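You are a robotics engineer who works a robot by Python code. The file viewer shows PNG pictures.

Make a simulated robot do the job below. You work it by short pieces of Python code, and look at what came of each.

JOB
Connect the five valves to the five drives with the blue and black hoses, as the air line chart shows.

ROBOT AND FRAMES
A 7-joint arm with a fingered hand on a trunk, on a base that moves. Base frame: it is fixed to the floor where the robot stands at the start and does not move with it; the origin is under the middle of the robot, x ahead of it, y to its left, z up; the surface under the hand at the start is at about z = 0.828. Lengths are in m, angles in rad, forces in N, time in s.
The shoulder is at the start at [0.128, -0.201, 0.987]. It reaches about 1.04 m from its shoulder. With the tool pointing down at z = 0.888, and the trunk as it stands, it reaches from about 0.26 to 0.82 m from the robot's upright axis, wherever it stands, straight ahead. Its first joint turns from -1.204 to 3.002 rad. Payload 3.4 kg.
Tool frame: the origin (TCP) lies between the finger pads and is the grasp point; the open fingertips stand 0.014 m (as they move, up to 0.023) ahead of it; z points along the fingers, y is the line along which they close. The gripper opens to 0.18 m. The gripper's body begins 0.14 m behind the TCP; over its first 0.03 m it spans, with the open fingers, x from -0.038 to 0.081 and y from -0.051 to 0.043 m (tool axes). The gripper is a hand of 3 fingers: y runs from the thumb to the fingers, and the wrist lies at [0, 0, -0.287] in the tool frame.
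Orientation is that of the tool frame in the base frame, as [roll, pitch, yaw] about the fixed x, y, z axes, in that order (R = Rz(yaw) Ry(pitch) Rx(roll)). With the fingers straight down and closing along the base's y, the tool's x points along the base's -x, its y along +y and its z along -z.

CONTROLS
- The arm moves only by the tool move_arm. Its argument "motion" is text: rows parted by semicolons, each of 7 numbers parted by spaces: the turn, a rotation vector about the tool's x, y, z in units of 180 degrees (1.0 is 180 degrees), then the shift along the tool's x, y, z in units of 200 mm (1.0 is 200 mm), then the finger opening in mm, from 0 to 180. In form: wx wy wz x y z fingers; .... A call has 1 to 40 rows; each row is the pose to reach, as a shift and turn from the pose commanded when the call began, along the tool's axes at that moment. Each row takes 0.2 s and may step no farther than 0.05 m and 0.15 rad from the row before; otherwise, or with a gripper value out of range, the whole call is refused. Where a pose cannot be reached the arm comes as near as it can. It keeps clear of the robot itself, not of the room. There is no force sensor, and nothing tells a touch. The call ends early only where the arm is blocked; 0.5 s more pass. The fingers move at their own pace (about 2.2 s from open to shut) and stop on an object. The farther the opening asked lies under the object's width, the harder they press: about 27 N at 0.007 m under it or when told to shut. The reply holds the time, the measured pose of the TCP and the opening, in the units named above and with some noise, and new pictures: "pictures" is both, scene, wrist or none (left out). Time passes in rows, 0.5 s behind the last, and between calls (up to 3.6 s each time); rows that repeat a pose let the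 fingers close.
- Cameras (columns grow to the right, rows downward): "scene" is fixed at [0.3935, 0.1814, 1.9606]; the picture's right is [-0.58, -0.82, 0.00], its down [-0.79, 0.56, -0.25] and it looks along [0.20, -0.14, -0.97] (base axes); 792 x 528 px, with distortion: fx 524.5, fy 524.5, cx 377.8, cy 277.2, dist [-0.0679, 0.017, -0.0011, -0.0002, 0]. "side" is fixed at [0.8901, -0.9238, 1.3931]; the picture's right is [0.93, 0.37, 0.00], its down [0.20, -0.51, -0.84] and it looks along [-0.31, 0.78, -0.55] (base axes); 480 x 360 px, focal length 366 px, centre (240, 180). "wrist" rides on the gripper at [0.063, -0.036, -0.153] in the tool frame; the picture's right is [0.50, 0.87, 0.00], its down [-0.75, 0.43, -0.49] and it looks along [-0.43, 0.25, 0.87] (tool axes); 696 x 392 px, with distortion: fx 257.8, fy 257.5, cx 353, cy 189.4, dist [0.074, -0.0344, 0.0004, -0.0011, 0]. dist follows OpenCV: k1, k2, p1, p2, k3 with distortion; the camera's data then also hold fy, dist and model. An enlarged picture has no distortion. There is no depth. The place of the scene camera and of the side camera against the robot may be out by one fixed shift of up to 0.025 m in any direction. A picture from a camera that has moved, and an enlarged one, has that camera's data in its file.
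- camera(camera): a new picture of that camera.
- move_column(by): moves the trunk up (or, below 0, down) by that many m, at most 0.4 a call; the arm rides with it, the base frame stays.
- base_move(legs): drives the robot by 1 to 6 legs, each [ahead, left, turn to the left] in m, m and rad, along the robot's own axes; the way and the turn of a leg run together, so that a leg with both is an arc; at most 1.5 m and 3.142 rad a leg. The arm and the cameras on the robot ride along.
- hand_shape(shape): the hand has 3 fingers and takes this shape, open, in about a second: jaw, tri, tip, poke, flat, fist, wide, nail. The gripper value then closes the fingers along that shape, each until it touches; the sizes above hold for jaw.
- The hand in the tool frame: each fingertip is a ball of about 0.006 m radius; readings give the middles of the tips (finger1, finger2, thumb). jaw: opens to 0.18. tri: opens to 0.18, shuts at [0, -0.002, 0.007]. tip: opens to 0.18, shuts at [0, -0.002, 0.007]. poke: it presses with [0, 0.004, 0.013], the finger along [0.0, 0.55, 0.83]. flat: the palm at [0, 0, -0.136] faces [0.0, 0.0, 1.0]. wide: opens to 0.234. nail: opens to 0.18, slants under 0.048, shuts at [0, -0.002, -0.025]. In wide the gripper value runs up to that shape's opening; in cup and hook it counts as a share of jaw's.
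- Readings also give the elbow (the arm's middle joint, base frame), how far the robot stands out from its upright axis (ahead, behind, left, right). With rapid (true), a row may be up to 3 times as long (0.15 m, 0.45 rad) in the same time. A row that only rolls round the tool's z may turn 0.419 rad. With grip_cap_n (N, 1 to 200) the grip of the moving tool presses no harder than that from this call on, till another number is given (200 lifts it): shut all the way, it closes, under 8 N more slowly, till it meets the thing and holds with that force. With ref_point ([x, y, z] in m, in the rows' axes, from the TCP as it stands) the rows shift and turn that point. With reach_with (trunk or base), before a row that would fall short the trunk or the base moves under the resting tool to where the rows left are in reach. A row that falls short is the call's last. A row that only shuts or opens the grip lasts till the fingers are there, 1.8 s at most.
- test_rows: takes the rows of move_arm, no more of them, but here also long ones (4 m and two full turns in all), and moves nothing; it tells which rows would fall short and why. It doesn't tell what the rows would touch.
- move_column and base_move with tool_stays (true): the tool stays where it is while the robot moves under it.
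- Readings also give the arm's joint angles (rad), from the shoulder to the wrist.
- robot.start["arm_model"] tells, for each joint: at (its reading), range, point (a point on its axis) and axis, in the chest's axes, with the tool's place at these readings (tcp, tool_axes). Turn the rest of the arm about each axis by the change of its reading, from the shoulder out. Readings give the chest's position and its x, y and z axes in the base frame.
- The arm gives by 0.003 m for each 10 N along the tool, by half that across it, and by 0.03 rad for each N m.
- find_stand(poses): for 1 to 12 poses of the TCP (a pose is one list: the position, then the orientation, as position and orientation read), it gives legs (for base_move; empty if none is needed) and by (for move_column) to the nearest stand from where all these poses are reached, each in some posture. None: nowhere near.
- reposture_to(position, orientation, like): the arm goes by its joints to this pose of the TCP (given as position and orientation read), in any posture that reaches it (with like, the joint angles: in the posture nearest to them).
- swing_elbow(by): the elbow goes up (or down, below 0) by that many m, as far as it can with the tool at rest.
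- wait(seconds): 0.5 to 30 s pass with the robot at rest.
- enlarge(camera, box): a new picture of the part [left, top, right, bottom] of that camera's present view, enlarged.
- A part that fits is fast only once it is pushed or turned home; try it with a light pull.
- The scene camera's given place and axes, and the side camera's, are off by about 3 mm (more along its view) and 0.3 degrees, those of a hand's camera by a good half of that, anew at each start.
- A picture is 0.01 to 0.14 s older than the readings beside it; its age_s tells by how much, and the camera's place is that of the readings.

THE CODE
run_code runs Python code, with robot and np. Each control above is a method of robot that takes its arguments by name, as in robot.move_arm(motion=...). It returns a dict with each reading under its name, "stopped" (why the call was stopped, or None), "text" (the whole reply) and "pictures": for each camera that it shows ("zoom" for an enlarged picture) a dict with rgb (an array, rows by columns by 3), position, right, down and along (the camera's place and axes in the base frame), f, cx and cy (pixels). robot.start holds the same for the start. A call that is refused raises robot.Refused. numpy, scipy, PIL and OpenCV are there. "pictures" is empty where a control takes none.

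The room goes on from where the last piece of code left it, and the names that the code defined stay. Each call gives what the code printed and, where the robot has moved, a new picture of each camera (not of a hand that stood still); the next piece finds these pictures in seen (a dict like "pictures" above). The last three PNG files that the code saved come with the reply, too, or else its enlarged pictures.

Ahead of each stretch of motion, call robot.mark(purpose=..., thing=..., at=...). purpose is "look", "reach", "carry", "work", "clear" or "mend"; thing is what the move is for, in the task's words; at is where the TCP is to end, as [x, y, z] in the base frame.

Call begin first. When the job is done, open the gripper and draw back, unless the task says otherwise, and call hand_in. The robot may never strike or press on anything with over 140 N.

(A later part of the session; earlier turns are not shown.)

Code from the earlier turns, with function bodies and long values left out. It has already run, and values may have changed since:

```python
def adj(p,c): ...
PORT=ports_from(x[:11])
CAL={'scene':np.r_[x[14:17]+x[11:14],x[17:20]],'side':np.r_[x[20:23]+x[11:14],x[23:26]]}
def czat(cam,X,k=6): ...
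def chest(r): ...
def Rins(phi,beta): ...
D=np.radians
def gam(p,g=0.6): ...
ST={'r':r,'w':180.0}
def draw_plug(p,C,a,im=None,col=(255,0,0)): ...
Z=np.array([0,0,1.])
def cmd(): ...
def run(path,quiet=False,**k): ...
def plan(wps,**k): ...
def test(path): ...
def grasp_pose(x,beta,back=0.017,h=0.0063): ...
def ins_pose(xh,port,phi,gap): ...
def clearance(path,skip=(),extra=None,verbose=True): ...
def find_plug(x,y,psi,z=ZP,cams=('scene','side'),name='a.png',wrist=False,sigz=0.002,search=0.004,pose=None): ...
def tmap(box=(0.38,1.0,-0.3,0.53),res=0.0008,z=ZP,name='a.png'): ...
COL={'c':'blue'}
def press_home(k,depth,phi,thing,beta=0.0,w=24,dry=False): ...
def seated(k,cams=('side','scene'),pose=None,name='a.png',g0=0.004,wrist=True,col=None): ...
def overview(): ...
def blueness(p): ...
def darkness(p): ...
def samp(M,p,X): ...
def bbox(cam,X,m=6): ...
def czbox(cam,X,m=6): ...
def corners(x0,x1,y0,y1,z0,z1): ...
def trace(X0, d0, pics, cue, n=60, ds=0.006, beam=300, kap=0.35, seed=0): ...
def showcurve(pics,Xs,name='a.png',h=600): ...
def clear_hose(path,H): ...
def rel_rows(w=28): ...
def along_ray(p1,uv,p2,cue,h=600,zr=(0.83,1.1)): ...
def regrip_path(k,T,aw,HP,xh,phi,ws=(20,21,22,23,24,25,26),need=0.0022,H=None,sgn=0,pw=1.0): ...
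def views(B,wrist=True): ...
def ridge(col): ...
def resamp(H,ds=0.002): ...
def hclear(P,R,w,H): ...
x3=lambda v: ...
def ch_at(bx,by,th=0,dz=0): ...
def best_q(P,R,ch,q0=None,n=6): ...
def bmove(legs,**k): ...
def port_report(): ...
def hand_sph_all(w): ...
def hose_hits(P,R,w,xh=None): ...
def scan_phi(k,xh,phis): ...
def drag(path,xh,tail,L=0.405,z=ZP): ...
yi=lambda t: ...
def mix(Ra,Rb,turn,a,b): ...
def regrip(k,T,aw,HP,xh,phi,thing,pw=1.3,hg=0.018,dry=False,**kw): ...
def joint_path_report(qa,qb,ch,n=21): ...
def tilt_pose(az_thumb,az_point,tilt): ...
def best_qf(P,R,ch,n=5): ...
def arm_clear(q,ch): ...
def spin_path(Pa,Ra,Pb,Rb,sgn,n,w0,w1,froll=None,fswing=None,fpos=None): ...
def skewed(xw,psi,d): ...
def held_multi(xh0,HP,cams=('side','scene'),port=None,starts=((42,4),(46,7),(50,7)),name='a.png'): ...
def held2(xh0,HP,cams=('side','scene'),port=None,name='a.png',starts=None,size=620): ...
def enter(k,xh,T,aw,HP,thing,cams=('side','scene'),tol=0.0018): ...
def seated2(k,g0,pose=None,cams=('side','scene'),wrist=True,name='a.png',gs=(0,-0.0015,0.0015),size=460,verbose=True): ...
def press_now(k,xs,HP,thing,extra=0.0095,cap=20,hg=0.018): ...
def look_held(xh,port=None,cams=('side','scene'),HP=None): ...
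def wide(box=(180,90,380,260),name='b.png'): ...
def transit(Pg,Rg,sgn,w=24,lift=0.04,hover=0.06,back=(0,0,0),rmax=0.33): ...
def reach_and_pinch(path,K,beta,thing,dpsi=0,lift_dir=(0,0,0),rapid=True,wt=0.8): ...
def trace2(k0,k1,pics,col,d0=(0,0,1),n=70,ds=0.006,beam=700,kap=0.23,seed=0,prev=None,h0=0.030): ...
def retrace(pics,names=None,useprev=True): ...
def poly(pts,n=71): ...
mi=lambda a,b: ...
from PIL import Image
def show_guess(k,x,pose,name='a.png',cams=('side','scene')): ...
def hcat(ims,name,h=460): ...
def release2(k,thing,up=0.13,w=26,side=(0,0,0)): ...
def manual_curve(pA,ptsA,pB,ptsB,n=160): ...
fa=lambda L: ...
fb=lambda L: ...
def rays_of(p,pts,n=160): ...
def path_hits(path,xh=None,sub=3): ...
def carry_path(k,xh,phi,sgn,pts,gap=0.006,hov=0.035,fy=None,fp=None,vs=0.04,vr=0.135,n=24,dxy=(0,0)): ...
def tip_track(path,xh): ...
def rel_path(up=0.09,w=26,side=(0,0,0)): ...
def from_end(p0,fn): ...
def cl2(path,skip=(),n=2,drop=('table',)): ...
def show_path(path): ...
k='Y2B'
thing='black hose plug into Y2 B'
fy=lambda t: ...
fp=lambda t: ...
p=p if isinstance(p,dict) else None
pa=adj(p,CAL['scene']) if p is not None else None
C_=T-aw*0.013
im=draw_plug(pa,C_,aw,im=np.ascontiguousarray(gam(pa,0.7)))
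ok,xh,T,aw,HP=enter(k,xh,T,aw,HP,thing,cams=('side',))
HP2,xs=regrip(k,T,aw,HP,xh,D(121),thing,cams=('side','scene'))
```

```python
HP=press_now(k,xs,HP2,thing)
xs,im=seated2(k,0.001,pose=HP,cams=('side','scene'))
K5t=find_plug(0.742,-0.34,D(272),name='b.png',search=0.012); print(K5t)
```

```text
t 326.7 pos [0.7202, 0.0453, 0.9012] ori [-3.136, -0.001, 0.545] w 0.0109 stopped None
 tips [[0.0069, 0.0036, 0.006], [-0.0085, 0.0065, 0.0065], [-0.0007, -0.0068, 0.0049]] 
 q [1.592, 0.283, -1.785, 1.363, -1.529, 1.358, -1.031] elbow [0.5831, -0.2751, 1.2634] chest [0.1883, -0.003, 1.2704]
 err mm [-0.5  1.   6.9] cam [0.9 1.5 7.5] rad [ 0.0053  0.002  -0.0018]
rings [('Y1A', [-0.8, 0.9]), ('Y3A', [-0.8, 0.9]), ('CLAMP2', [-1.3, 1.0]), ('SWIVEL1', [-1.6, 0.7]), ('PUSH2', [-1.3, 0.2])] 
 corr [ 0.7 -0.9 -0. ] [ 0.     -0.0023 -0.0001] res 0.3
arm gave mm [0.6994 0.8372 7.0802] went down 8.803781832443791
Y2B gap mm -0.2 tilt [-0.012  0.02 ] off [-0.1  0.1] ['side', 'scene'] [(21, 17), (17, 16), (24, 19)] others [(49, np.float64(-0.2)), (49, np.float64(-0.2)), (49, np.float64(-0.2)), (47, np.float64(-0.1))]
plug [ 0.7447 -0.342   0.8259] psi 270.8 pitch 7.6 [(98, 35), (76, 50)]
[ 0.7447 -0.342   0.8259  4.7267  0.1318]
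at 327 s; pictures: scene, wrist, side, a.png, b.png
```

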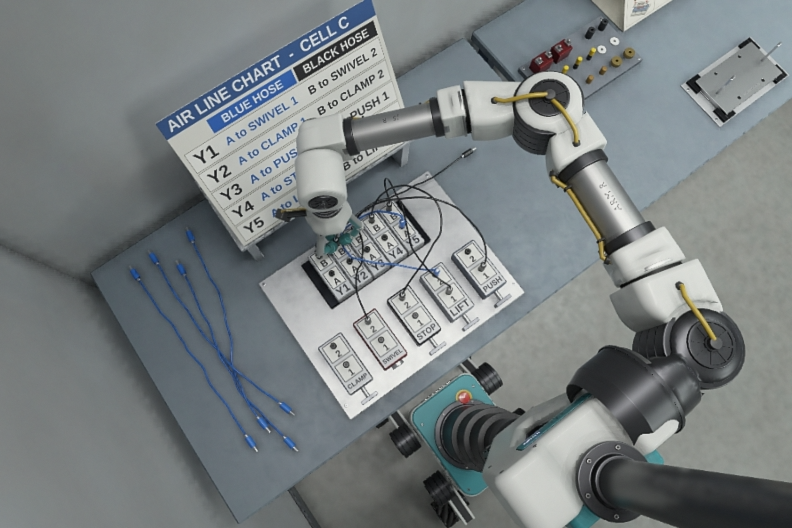

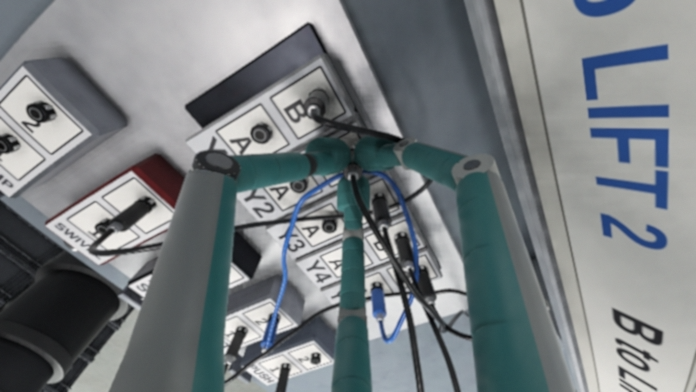

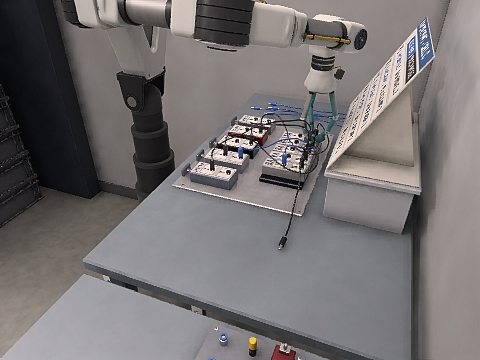

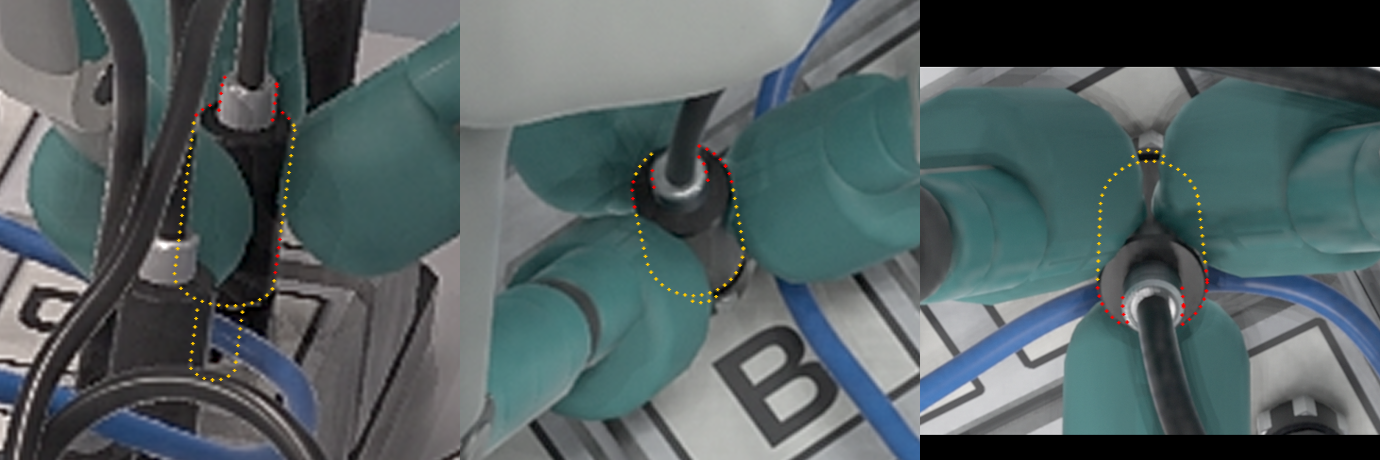

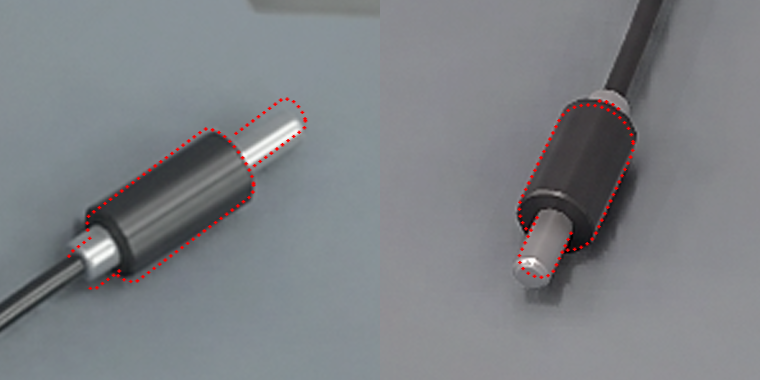

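```python
for b in (47,54):
    Pg_,Rg_=grasp_pose([0.7445,-0.342,D(270)],D(b)); print(b,cl2([(Pg_,Rg_,24),(Pg_+Z*0.03,Rg_,24)],n=3),hose_hits(Pg_,Rg_,24))
tmap((0.38,1.0,0.2,0.54),res=0.0005,name='a.png')
```

```text
47 [('stand', 2), ('chart', 9), ('board', 42)] {'k3': (-8, 'body')}
54 [('stand', 8), ('chart', 11), ('board', 52)] {}
at 327 s; pictures: a.png
```

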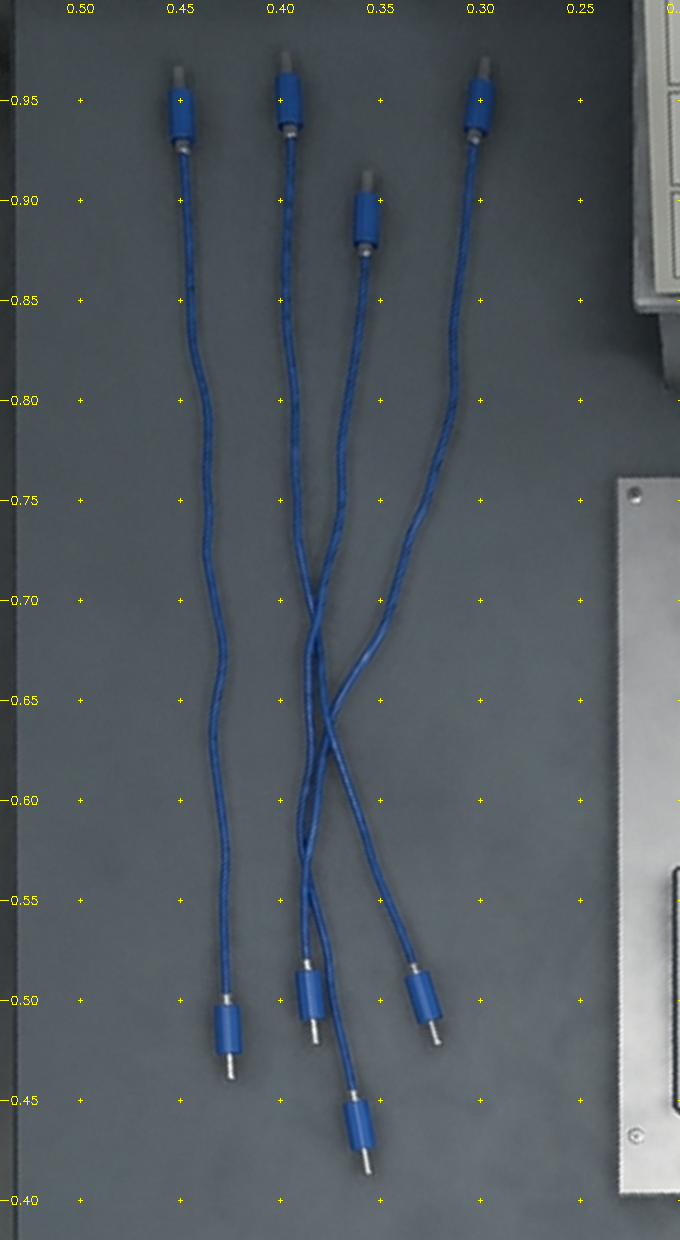

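```python
xh0=np.array([0.0013,0.0058,0.0067,D(45.5),0.005,0.0158])
poses={}
for n,(x,y,ps,b) in dict(Qfar=(0.893,0.356,-3,47),Rfar=(0.947,0.298,-4,47),Pnear=(0.4997,0.3275,198,47),Qnear=(0.437,0.36,190,47),b5near=(0.485,0.426,183,47),Ptail=(0.88,0.36,50,47),Rtail=(0.55,0.33,120,47),Qtail=(0.75,0.34,75,47)).items():
    poses[n]=grasp_pose([x,y,D(ps)],D(b))
for kk,ph in (('Y1A',200),('Y2A',205),('Y4A',195),('SWIVEL1',150),('CLAMP1',150),('STOP1',150),('PUSH2',150)):
    poses[kk+'s']=ins_pose(xh0,PORT[kk],D(ph),-0.007)[:2]
    poses[kk+'u']=(np.array(PORT[kk])+Z*0.02,Rins(D(min(ph,190)),0.0))
print(chest(ST['r'])); print(ch_at(0.178,0.0))
for bx,by in ((0.178,0.10),(0.178,0.17),(0.178,0.24),(0.13,0.17)):
    ch=ch_at(bx,by)
    print(bx,by,{n:round(float(best_q(P,R,ch,n=5)[0]),2) for n,(P,R) in poses.items()})
```

```text
(array([ 0.1883, -0.003 ,  1.2704]), array([[ 0.9997, -0.0075,  0.0252],
       [ 0.0075,  1.    , -0.0027],
       [-0.0252,  0.0029,  0.9997]]))
(array([ 0.1873, -0.0023,  1.2704]), array([[ 0.9997, -0.0025,  0.0252],
       [ 0.0025,  1.    , -0.0028],
       [-0.0252,  0.0029,  0.9997]]))
0.178 0.1 {'Qfar': 0.01, 'Rfar': 0.09, 'Pnear': -1.01, 'Qnear': 0.03, 'b5near': -4.23, 'Ptail': 0.45, 'Rtail': 0.69, 'Qtail': 0.67, 'Y1As': 0.17, 'Y1Au': 0.63, 'Y2As': 0.17, 'Y2Au': 0.64, 'Y4As': 0.12, 'Y4Au': 0.62, 'SWIVEL1s': 0.09, 'SWIVEL1u': 0.39, 'CLAMP1s': 0.01, 'CLAMP1u': 0.56, 'STOP1s': 0.15, 'STOP1u': 0.28, 'PUSH2s': -2.51, 'PUSH2u': 0.4}
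0.178 0.17 {'Qfar': 0.23, 'Rfar': 0.31, 'Pnear': 0.2, 'Qnear': 0.25, 'b5near': 0.05, 'Ptail': 0.62, 'Rtail': 0.86, 'Qtail': 0.83, 'Y1As': 0.14, 'Y1Au': 0.64, 'Y2As': 0.18, 'Y2Au': 0.63, 'Y4As': 0.17, 'Y4Au': 0.48, 'SWIVEL1s': 0.19, 'SWIVEL1u': 0.29, 'CLAMP1s': 0.07, 'CLAMP1u': 0.42, 'STOP1s': -0.06, 'STOP1u': 0.24, 'PUSH2s': -3.97, 'PUSH2u': 0.47}
0.178 0.24 {'Qfar': 0.41, 'Rfar': 0.49, 'Pnear': 0.28, 'Qnear': 0.41, 'b5near': 0.29, 'Ptail': 0.78, 'Rtail': 0.9, 'Qtail': 0.99, 'Y1As': 0.15, 'Y1Au': 0.62, 'Y2As': 0.23, 'Y2Au': 0.53, 'Y4As': 0.26, 'Y4Au': 0.31, 'SWIVEL1s': 0.04, 'SWIVEL1u': 0.24, 'CLAMP1s': 0.16, 'CLAMP1u': 0.32, 'STOP1s': -3.2, 'STOP1u': 0.24, 'PUSH2s': -2.46, 'PUSH2u': 0.57}
0.13 0.17 {'Qfar': 0.16, 'Rfar': 0.2, 'Pnear': 0.1, 'Qnear': 0.2, 'b5near': -1.21, 'Ptail': 0.53, 'Rtail': 0.81, 'Qtail': 0.76, 'Y1As': 0.25, 'Y1Au': 0.62, 'Y2As': 0.32, 'Y2Au': 0.55, 'Y4As': 0.31, 'Y4Au': 0.38, 'SWIVEL1s': 0.25, 'SWIVEL1u': 0.43, 'CLAMP1s': 0.16, 'CLAMP1u': 0.55, 'STOP1s': 0.07, 'STOP1u': 0.38, 'PUSH2s': -0.54, 'PUSH2u': 0.61}
at 327 s; pictures: none, as the robot has not moved
```

```python
p0=rel_path(0.115,w=25,side=(-0.008,0.012,0))
robot.mark(purpose='clear',thing='black hose plug in Y2 B',at=list(map(float,p0[-1][0])))
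run(p0,grip_cap_n=5)
wide()
```

```text
t 328.2 pos [0.7171, 0.0544, 1.0175] ori [-3.14, 0.004, 0.543] w 0.0262 stopped None
 tips [[0.0175, 0.0107, 0.007], [-0.0164, 0.0097, 0.0067], [0.0008, -0.0184, 0.0065]] 
 q [1.738, 0.279, -1.691, 1.388, -1.421, 1.52, -1.012] elbow [0.5853, -0.2777, 1.321] chest [0.1906, -0.0035, 1.2701]
 err mm [ 4.4 -1.9  1.1] cam [ 3.8 -0.3 -0.2] rad [-0.0007  0.0042 -0.0038]
at 328 s; pictures: scene, wrist, side, b.png
```

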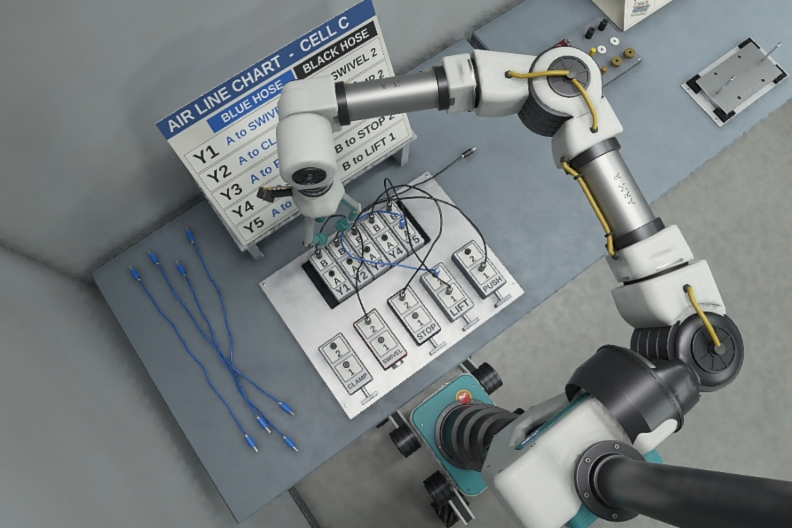

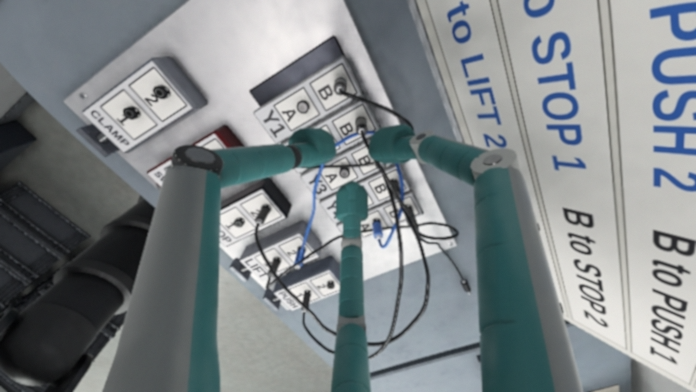

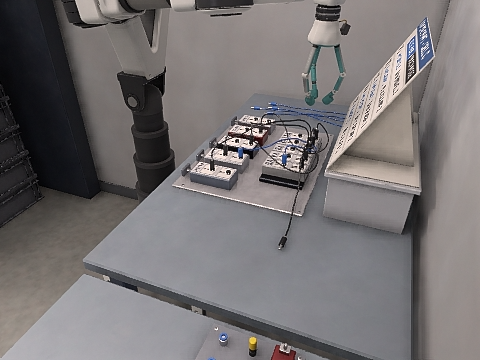

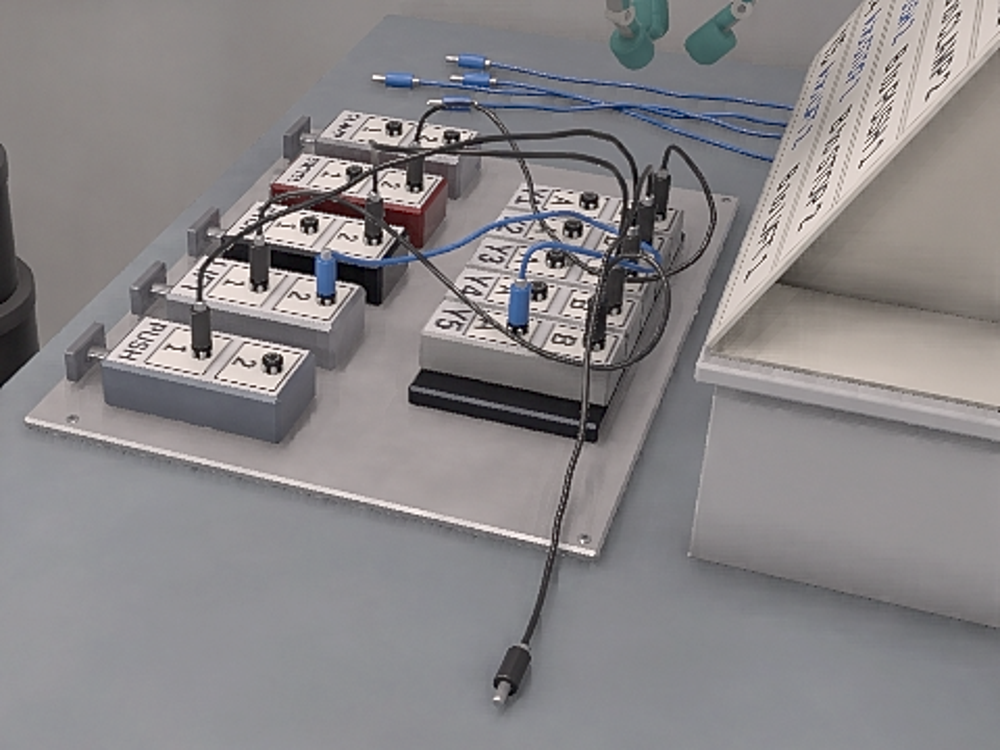

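```python
COL['c']='blue'
BL={}
for n,(x,y,ps) in dict(Qfar=(0.893,0.356,-2),Rfar=(0.947,0.299,-5),Pfar=(0.95,0.395,2)).items():
    BL[n]=find_plug(x,y,D(ps),cams=('scene',),name='f_%s.png'%n,sigz=0.0002)
for n,(x,y,ps) in dict(Pnear=(0.4997,0.3275,198),Qnear=(0.437,0.36,190),Rnear=(0.499,0.383,186),b5near=(0.485,0.426,183)).items():
    BL[n]=find_plug(x,y,D(ps),cams=('scene',),name='f_%s.png'%n,sigz=0.0002)
hcat([Image.open('f_%s.png'%n) for n in BL],'g2.png',h=260)
Image.open('g2.png').save('a.png')
p=czat('scene',np.array([0.63,0.38,0.825])); Image.fromarray(gam(p,0.6)).resize((1188,786),Image.BICUBIC).save('b.png')
```

```text
plug [0.8889 0.3569 0.8265] psi 358.0 pitch -0.1 [(93, 84)]
plug [0.9455 0.3006 0.8265] psi 351.6 pitch -0.1 [(91, 79)]
plug [0.9481 0.3958 0.8265] psi 3.0 pitch -0.1 [(91, 83)]
plug [0.5009 0.3282 0.8265] psi 196.7 pitch 0.1 [(98, 89)]
plug [0.4372 0.3604 0.8265] psi 190.6 pitch 0.0 [(100, 81)]
plug [0.4984 0.3881 0.8265] psi 186.3 pitch 0.0 [(99, 42)]
plug [0.4849 0.426  0.8265] psi 182.6 pitch 0.0 [(101, 79)]
at 328 s; pictures: g2.png, a.png, b.png
```

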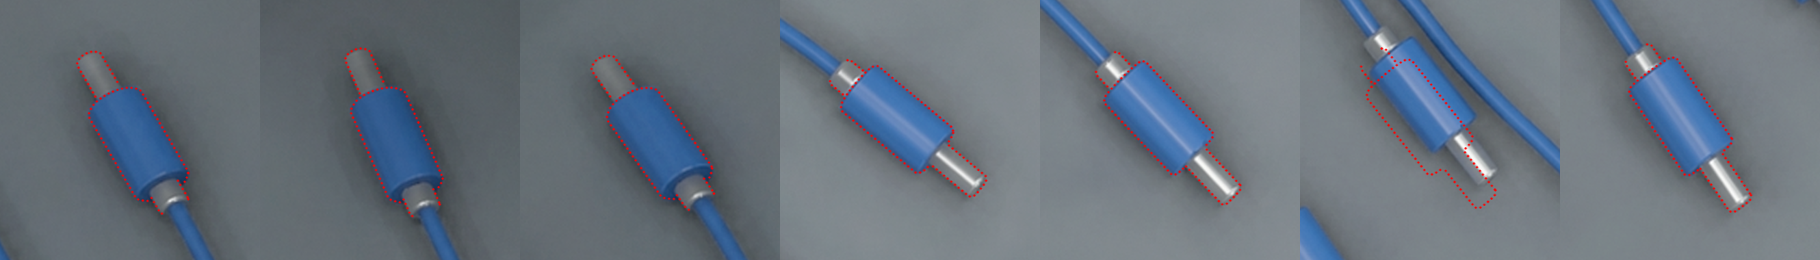

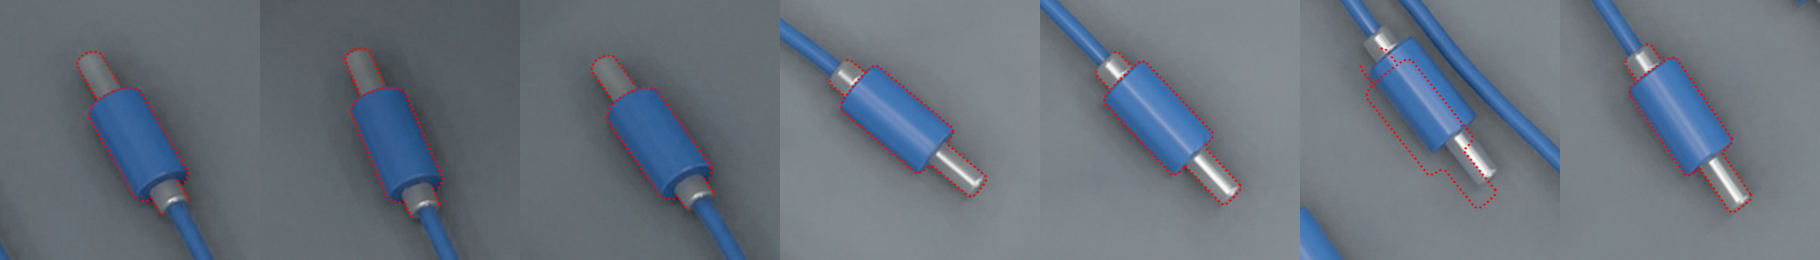

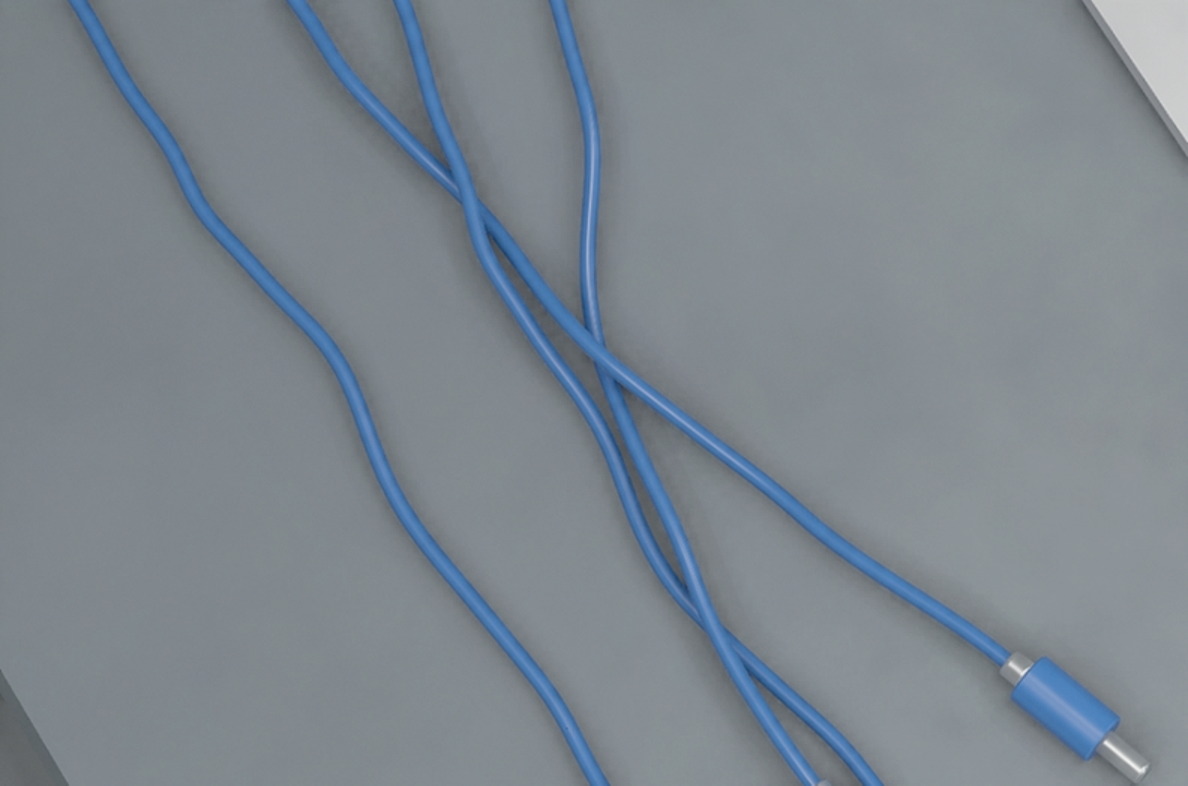

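```python
robot.mark(purpose='reach',thing='blue hoses',at=[0.705,0.27,1.017])
r=bmove([[-0.01,0.218,0.0]])
print(cmd()); print(chest(ST['r']))
K=BL['Qfar']; beta=D(48); Pg,Rg=grasp_pose(x3(K),beta)
p1=transit(Pg,Rg,+1,lift=0.0,hover=0.05)
show_path(p1); clearance(p1); test(p1)
```

```text
None 330.5 [0.1665, 0.217, 0.006] [0.7038 0.2757 1.0182]
(array([0.7038, 0.2757, 1.0182]), array([[ 0.8549,  0.5188, -0.0026],
       [ 0.5188, -0.8549, -0.0006],
       [-0.0025, -0.0008, -1.    ]]))
(array([0.1796, 0.2156, 1.2704]), array([[ 0.9996, -0.0074,  0.0267],
       [ 0.0074,  1.    , -0.0019],
       [-0.0267,  0.0021,  0.9996]]))
roll 2.15 steps [0.0323 0.3353 0.109 ]
0 [0.714 0.281 1.011] az 114 tilt 2 24.9
1 [0.737 0.292 0.996] az 97 tilt 8 24.8
2 [0.762 0.304 0.979] az 79 tilt 14 24.6
3 [0.787 0.316 0.963] az 59 tilt 21 24.5
4 [0.812 0.328 0.946] az 39 tilt 27 24.4
5 [0.837 0.34  0.93 ] az 21 tilt 33 24.2
6 [0.861 0.352 0.913] az 4 tilt 39 24.1
7 [0.873 0.357 0.906] az 358 tilt 42 24.0
8 [0.873 0.357 0.885] az 358 tilt 42 24.0
9 [0.873 0.357 0.866] az 358 tilt 42 24.0
10 [0.873 0.357 0.856] az 358 tilt 42 24
clear mm: [('table', np.float64(18.4), 10), ('chart', np.float64(63.4), 3), ('stand', np.float64(67.7), 4), ('board', np.float64(98.4), 10), ('wall', np.float64(123.5), 7)]
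11 rows: every row is in reach
at 331 s; pictures: scene, wrist, side
```

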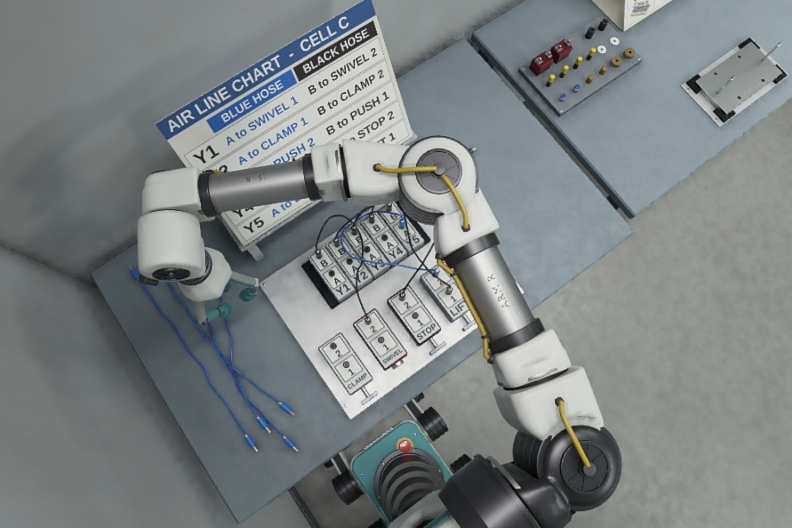

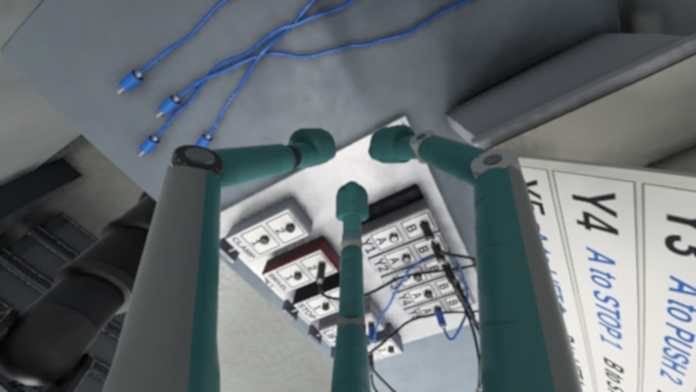

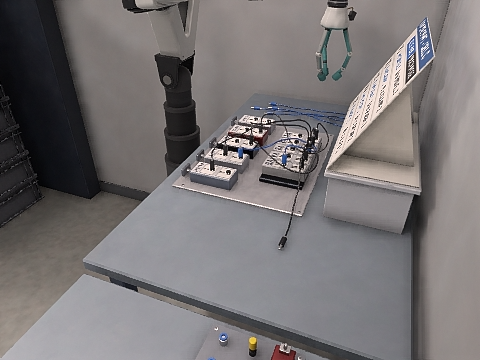

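```python
res=reach_and_pinch(p1,K,beta,'blue hose that lies across another',lift_dir=(0,0.003,0))
xh,T,aw,HP=res; print(xh,T,aw)
```

```text
t 333.9 pos [0.8737, 0.3574, 0.8547] ori [-2.41, 0.0, -1.607] w 0.0233 stopped None
 tips [[0.0157, 0.0091, 0.0072], [-0.015, 0.0086, 0.0072], [0.0002, -0.0181, 0.0078]] 
 q [1.475, -0.01, -1.845, 1.175, -2.353, 1.136, 1.534] elbow [0.5776, 0.0543, 1.2184] chest [0.1787, 0.2154, 1.2721]
 err mm [ 1.1 -0.1 -0.8] cam [ 2.   0.9 -0.8] rad [ 0.0001  0.0014 -0.0018]
plug [0.8878 0.3573 0.8266] psi 357.9 pitch -0.0 [(75, 58)]
wrist - fixed [-1.093   0.4265] -0.13643857655197128
t 335.6 pos [0.8836, 0.3562, 0.8358] ori [-2.41, 0.0, -1.607] w 0.0147 stopped None
 tips [[0.0101, 0.0033, 0.0068], [-0.0111, 0.0065, 0.0061], [0.0004, -0.0088, 0.0048]] 
 q [1.44, -0.03, -1.848, 1.1, -2.368, 1.093, 1.511] elbow [0.5726, 0.0604, 1.2061] chest [0.1785, 0.2153, 1.2721]
 err mm [-1.2 -1.1  0.4] cam [-0.5 -0.1  0.8] rad [ 0.0001  0.0014 -0.0006]
span 0.0212
t 336.9 pos [0.8834, 0.3596, 0.8595] ori [-2.41, 0.0, -1.607] w 0.0131 stopped None
 tips [[0.0101, 0.0033, 0.0068], [-0.0116, 0.004, 0.0065], [0.0002, -0.0081, 0.0052]] 
 q [1.475, -0.021, -1.827, 1.133, -2.342, 1.124, 1.497] elbow [0.5774, 0.0591, 1.2164] chest [0.1788, 0.2154, 1.2721]
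 err mm [-1.4 -0.7 -1.6] cam [ 0.2 -0.2  0.5] rad [ 0.0001  0.0014 -0.0006]
in hand M [0.8 5.2 7.1] beta 45.3 side 2.6 back 14.6 shift [ 0.2  0.1 -0.2] ['side', 'scene'] [(37, 31), (51, 1), (31, 3)] 
 tip [0.9123 0.3567 0.8505] axis [ 0.9956 -0.0812 -0.0478]
[0.0008 0.0052 0.0071 0.7913 0.0451 0.0146] [0.9123 0.3567 0.8505] [ 0.9956 -0.0812 -0.0478]
at 337 s; pictures: scene, wrist, side, c.png, a.png
```

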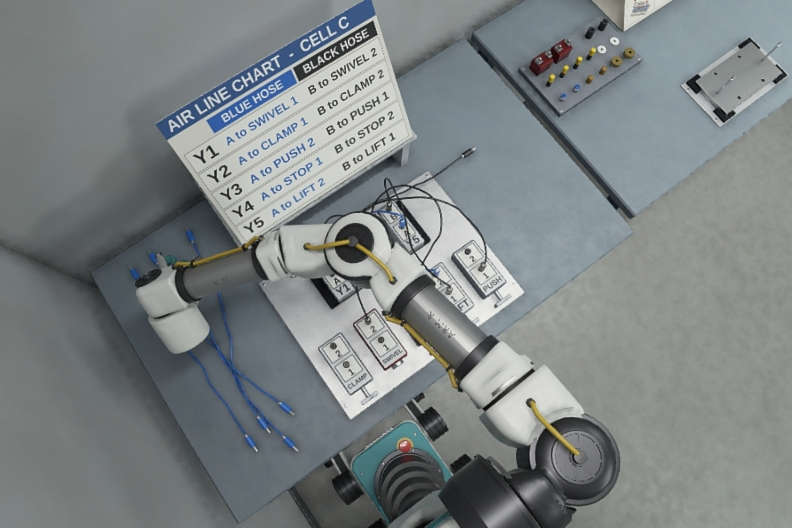

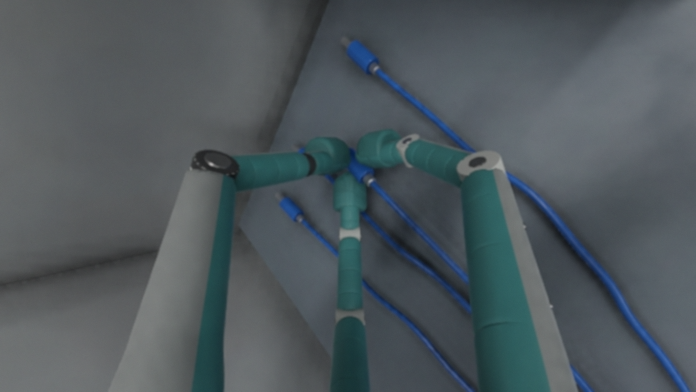

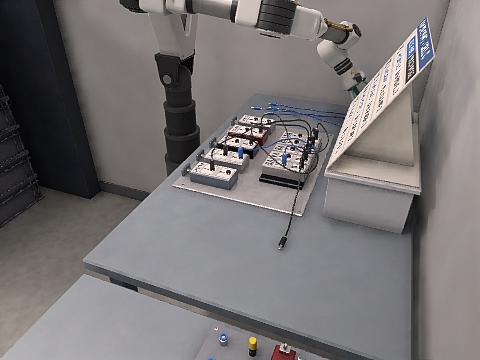

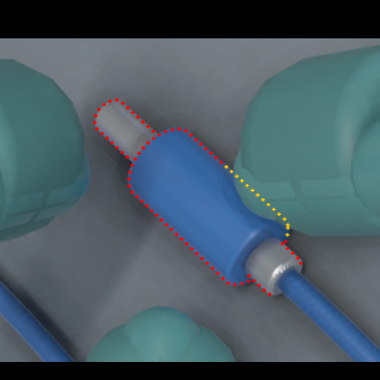

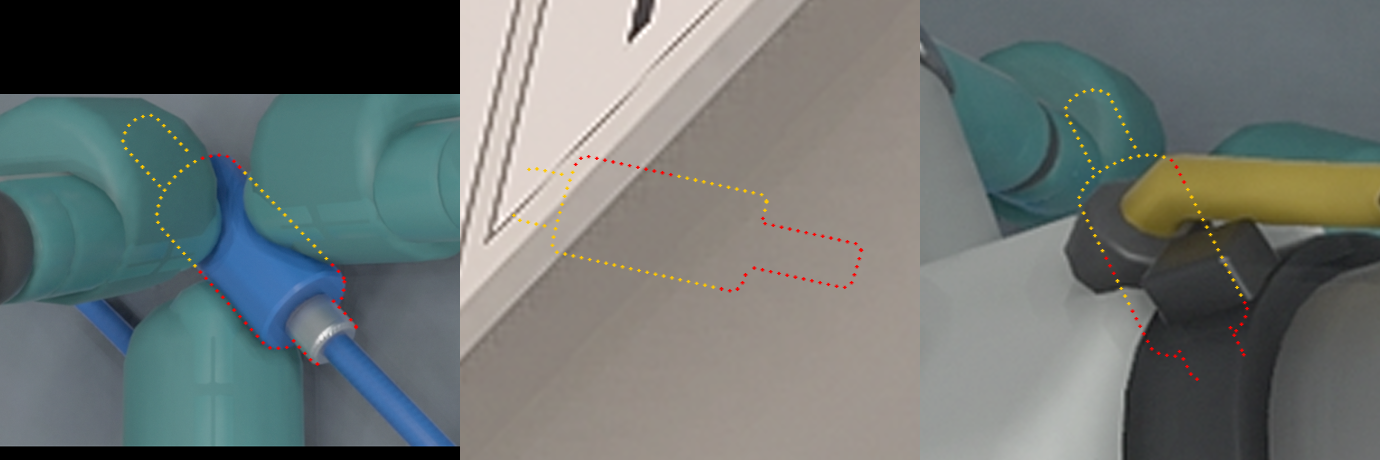

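```python
Pc,Rc=cmd()[:2]; w=ST['w']
from scipy.spatial.transform import Rotation as Rot
yawR=lambda R,a:Rot.from_rotvec([0,0,a]).as_matrix()@R
R1=yawR(Rc,D(16)); R2=yawR(Rc,D(11))
wps=[(np.array([0.874,0.372,0.90]),yawR(Rc,D(4)),w),(np.array([0.862,0.415,0.925]),yawR(Rc,D(12)),w),(np.array([0.868,0.442,0.895]),R1,w),(np.array([0.879,0.425,0.86]),R2,w),(np.array([0.881,0.4225,0.8425]),R2,w)]
path=plan(wps,vs=0.028)
show_path(path); clearance(path); test(path)
robot.mark(purpose='carry',thing='end of the blue hose that lies across another',at=list(map(float,path[-1][0])))
run(path)
```

```text
0 [0.882 0.364 0.872] az 359 tilt 42 9.0
1 [0.877 0.372 0.888] az 1 tilt 42 9.0
2 [0.871 0.386 0.904] az 4 tilt 42 9.0
3 [0.867 0.406 0.913] az 8 tilt 42 9.0
4 [0.866 0.423 0.907] az 11 tilt 42 9.0
5 [0.87  0.432 0.891] az 12 tilt 42 9.0
6 [0.875 0.43  0.87 ] az 11 tilt 42 9.0
7 [0.879 0.425 0.852] az 9 tilt 42 9.0
8 [0.881 0.422 0.842] az 9 tilt 42 9
clear mm: [('table', np.float64(7.9), 8), ('chart', np.float64(75.3), 0), ('stand', np.float64(88.5), 0), ('wallL', np.float64(113.6), 5), ('wall', np.float64(119.8), 0)]
9 rows: every row is in reach

t 339.2 pos [0.8802, 0.4222, 0.8423] ori [-2.409, 0.002, -1.413] w 0.0126 stopped None
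 tips [[0.0107, 0.004, 0.0074], [-0.01, 0.0046, 0.0066], [-0.0001, -0.0082, 0.0061]] 
 q [1.431, -0.096, -1.829, 1.028, -2.335, 0.974, 1.332] elbow [0.5697, 0.0855, 1.2037] chest [0.1788, 0.2156, 1.2722]
 err mm [-0.8 -0.3 -0.2] cam [1.8 0.6 1.1] rad [0.0019 0.0008 0.0014]
at 339 s; pictures: scene, wrist, side
```

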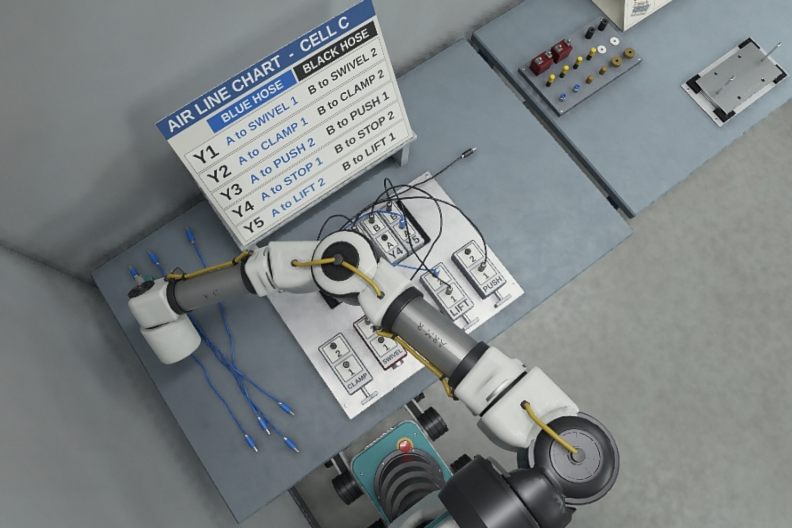

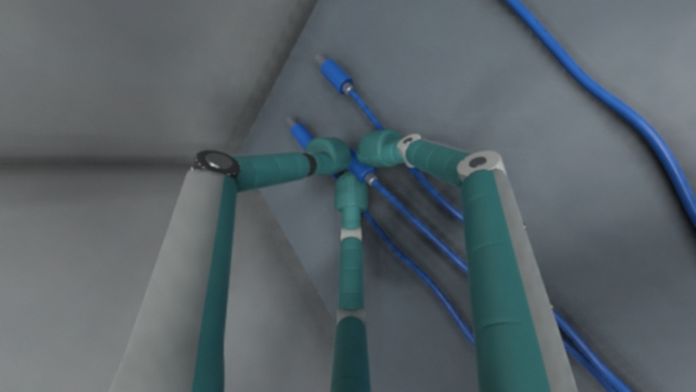

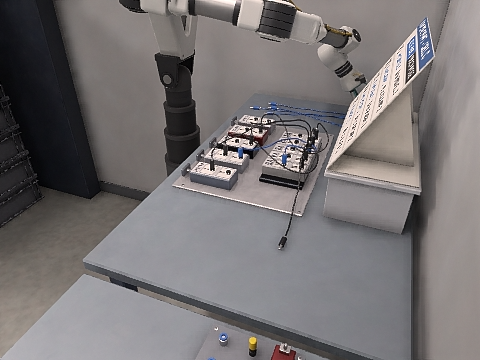

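```python
p=czat('side',np.array([0.68,0.39,0.825])); Image.fromarray(gam(p,0.6)).resize((1200,900),Image.BICUBIC).save('a.png')
p=czat('scene',np.array([0.64,0.385,0.825])); Image.fromarray(gam(p,0.6)).resize((1188,786),Image.BICUBIC).save('b.png')
r=robot.enlarge(camera='wrist',box=[520,280,696,392]); Image.fromarray(gam(r['pictures']['zoom'],0.6)).save('c.png')
```

```text
at 339 s; pictures: a.png, b.png, c.png
```

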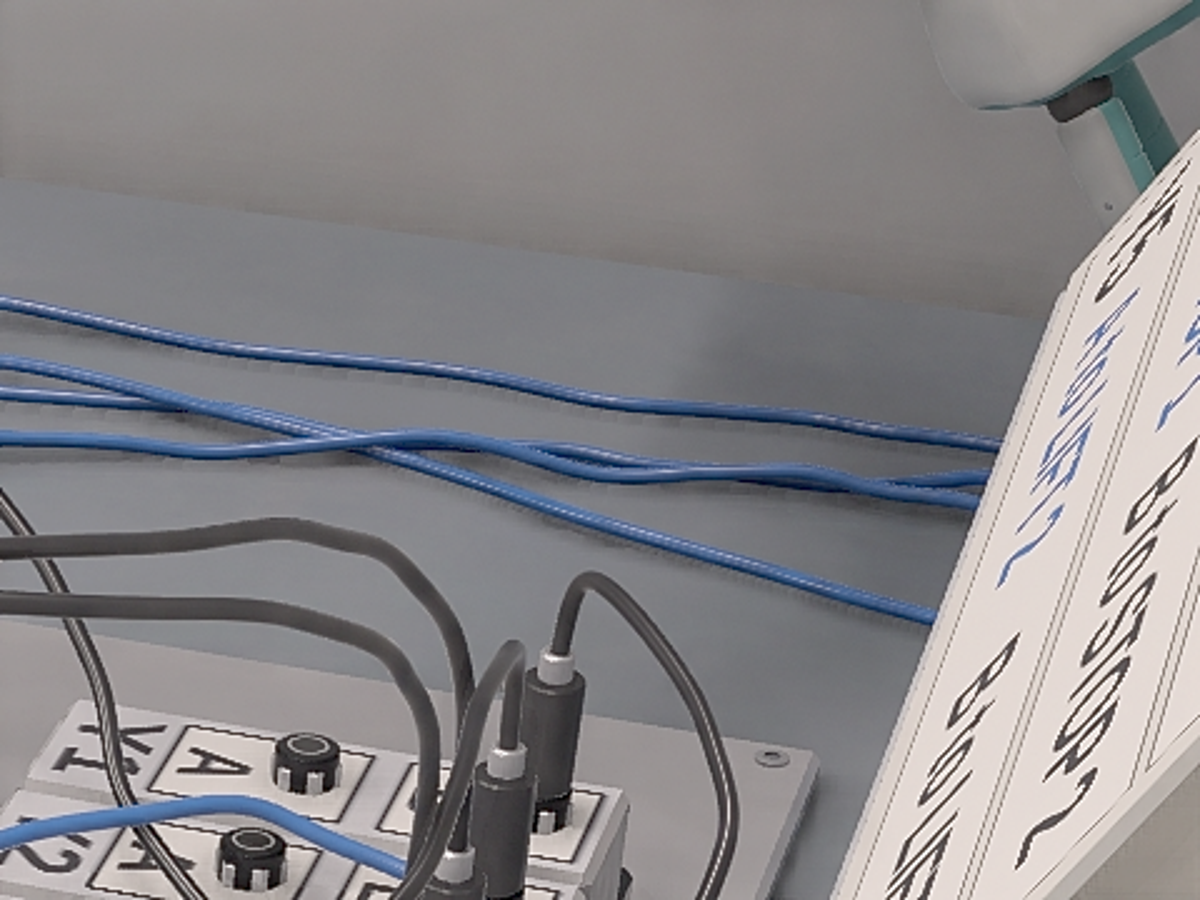

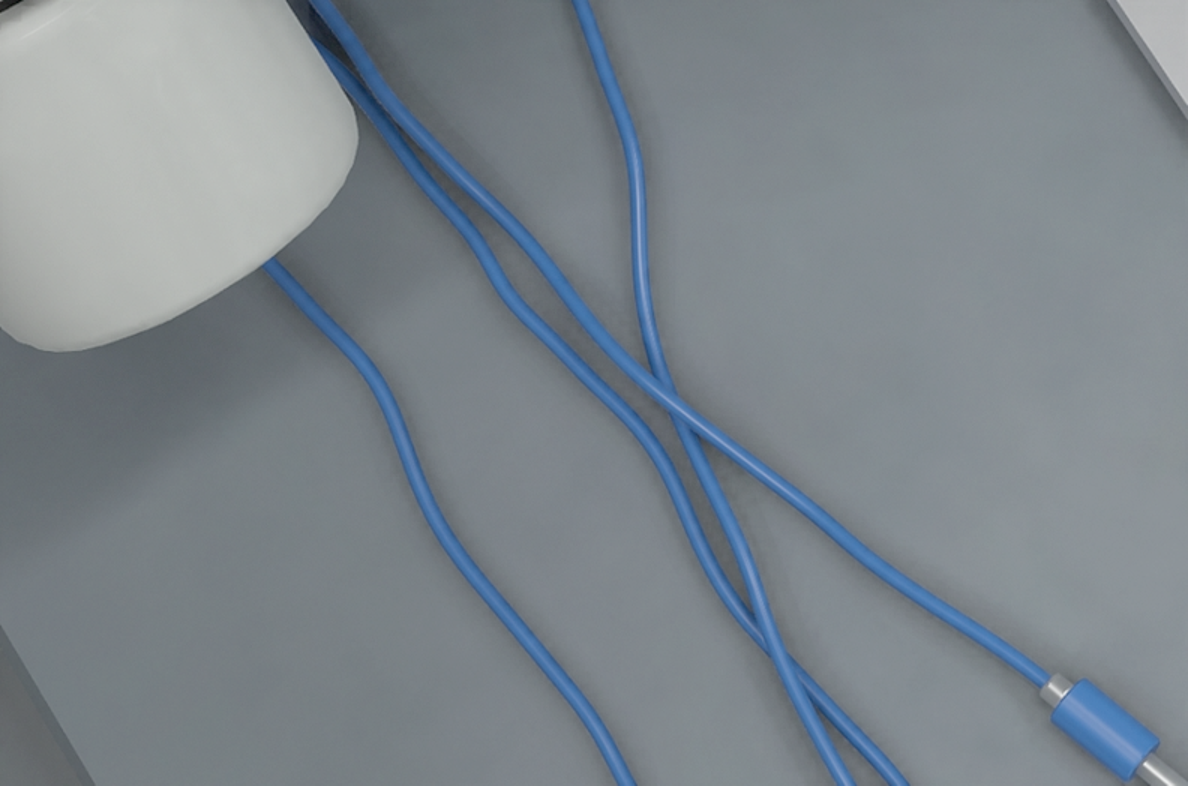

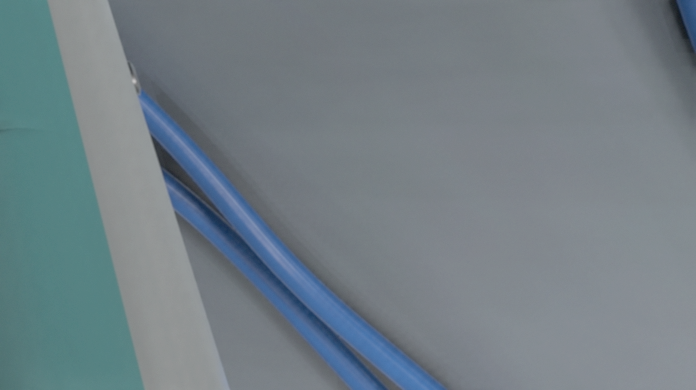

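```python
Pc,Rc=cmd()[:2]
p0=[(Pc,Rc,21),(Pc+np.array([-0.002,0,0.012]),Rc,22),(Pc+np.array([-0.012,-0.002,0.045]),Rc,23)]
BL['Pnear']=find_plug(0.5009,0.3282,D(196.7),cams=('scene',),name='a.png',sigz=0.0002)
BL['Rnear']=find_plug(0.503,0.3845,D(186),cams=('scene',),name='b.png',sigz=0.0002,search=0.002)
K=BL['Pnear']; beta=D(48); Pg,Rg=grasp_pose(x3(K),beta)
p1=from_end(p0,lambda:transit(Pg,Rg,-1,lift=0.035,hover=0.05))
show_path(p0+p1); test(p0+p1)
try: clearance(p1+[(Pg,Rg,24)],extra={'R':x3(BL['Rnear']),'Q':x3(BL['Qnear'])})
except Exception as e:
    print(e); clearance(p1+[(Pg,Rg,24)],extra=[x3(BL['Rnear']),x3(BL['Qnear'])])
```

```text
plug [0.5009 0.3282 0.8265] psi 196.8 pitch 0.0 [(98, 93)]
plug [0.5043 0.3853 0.8265] psi 180.8 pitch 0.0 [(99, 60)]
roll -3.33 steps [0.0273 0.2679 0.1081]
0 [0.881 0.422 0.842] az 9 tilt 42 21
1 [0.879 0.422 0.854] az 9 tilt 42 22
2 [0.869 0.42  0.888] az 9 tilt 42 23
3 [0.862 0.419 0.901] az 12 tilt 40 23.1
4 [0.847 0.415 0.91 ] az 18 tilt 37 23.1
5 [0.826 0.41  0.917] az 29 tilt 32 23.2
6 [0.8   0.403 0.922] az 43 tilt 26 23.2
7 [0.774 0.397 0.926] az 58 tilt 20 23.3
8 [0.748 0.39  0.929] az 73 tilt 14 23.4
9 [0.722 0.384 0.93 ] az 87 tilt 8 23.4
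10 [0.696 0.377 0.93 ] az 101 tilt 4 23.5
11 [0.67  0.371 0.929] az 115 tilt 6 23.6
12 [0.644 0.365 0.927] az 129 tilt 12 23.6
13 [0.618 0.358 0.925] az 144 tilt 18 23.7
14 [0.592 0.352 0.922] az 159 tilt 24 23.8
15 [0.566 0.345 0.918] az 174 tilt 30 23.8
16 [0.54  0.339 0.915] az 187 tilt 37 23.9
17 [0.528 0.336 0.91 ] az 192 tilt 39 23.9
18 [0.517 0.333 0.906] az 197 tilt 42 24.0
19 [0.517 0.333 0.885] az 197 tilt 42 24.0
20 [0.517 0.333 0.866] az 197 tilt 42 24.0
21 [0.517 0.333 0.856] az 197 tilt 42 24
22 rows: every row is in reach

clear mm: [('table', np.float64(-0.9), 19), ('R', np.float64(3.9), 19), ('Q', np.float64(43.4), 19), ('board', np.float64(64.5), 19), ('CLAMP', np.float64(90.1), 19)]
at 339 s; pictures: scene, wrist, side, a.png, b.png
```

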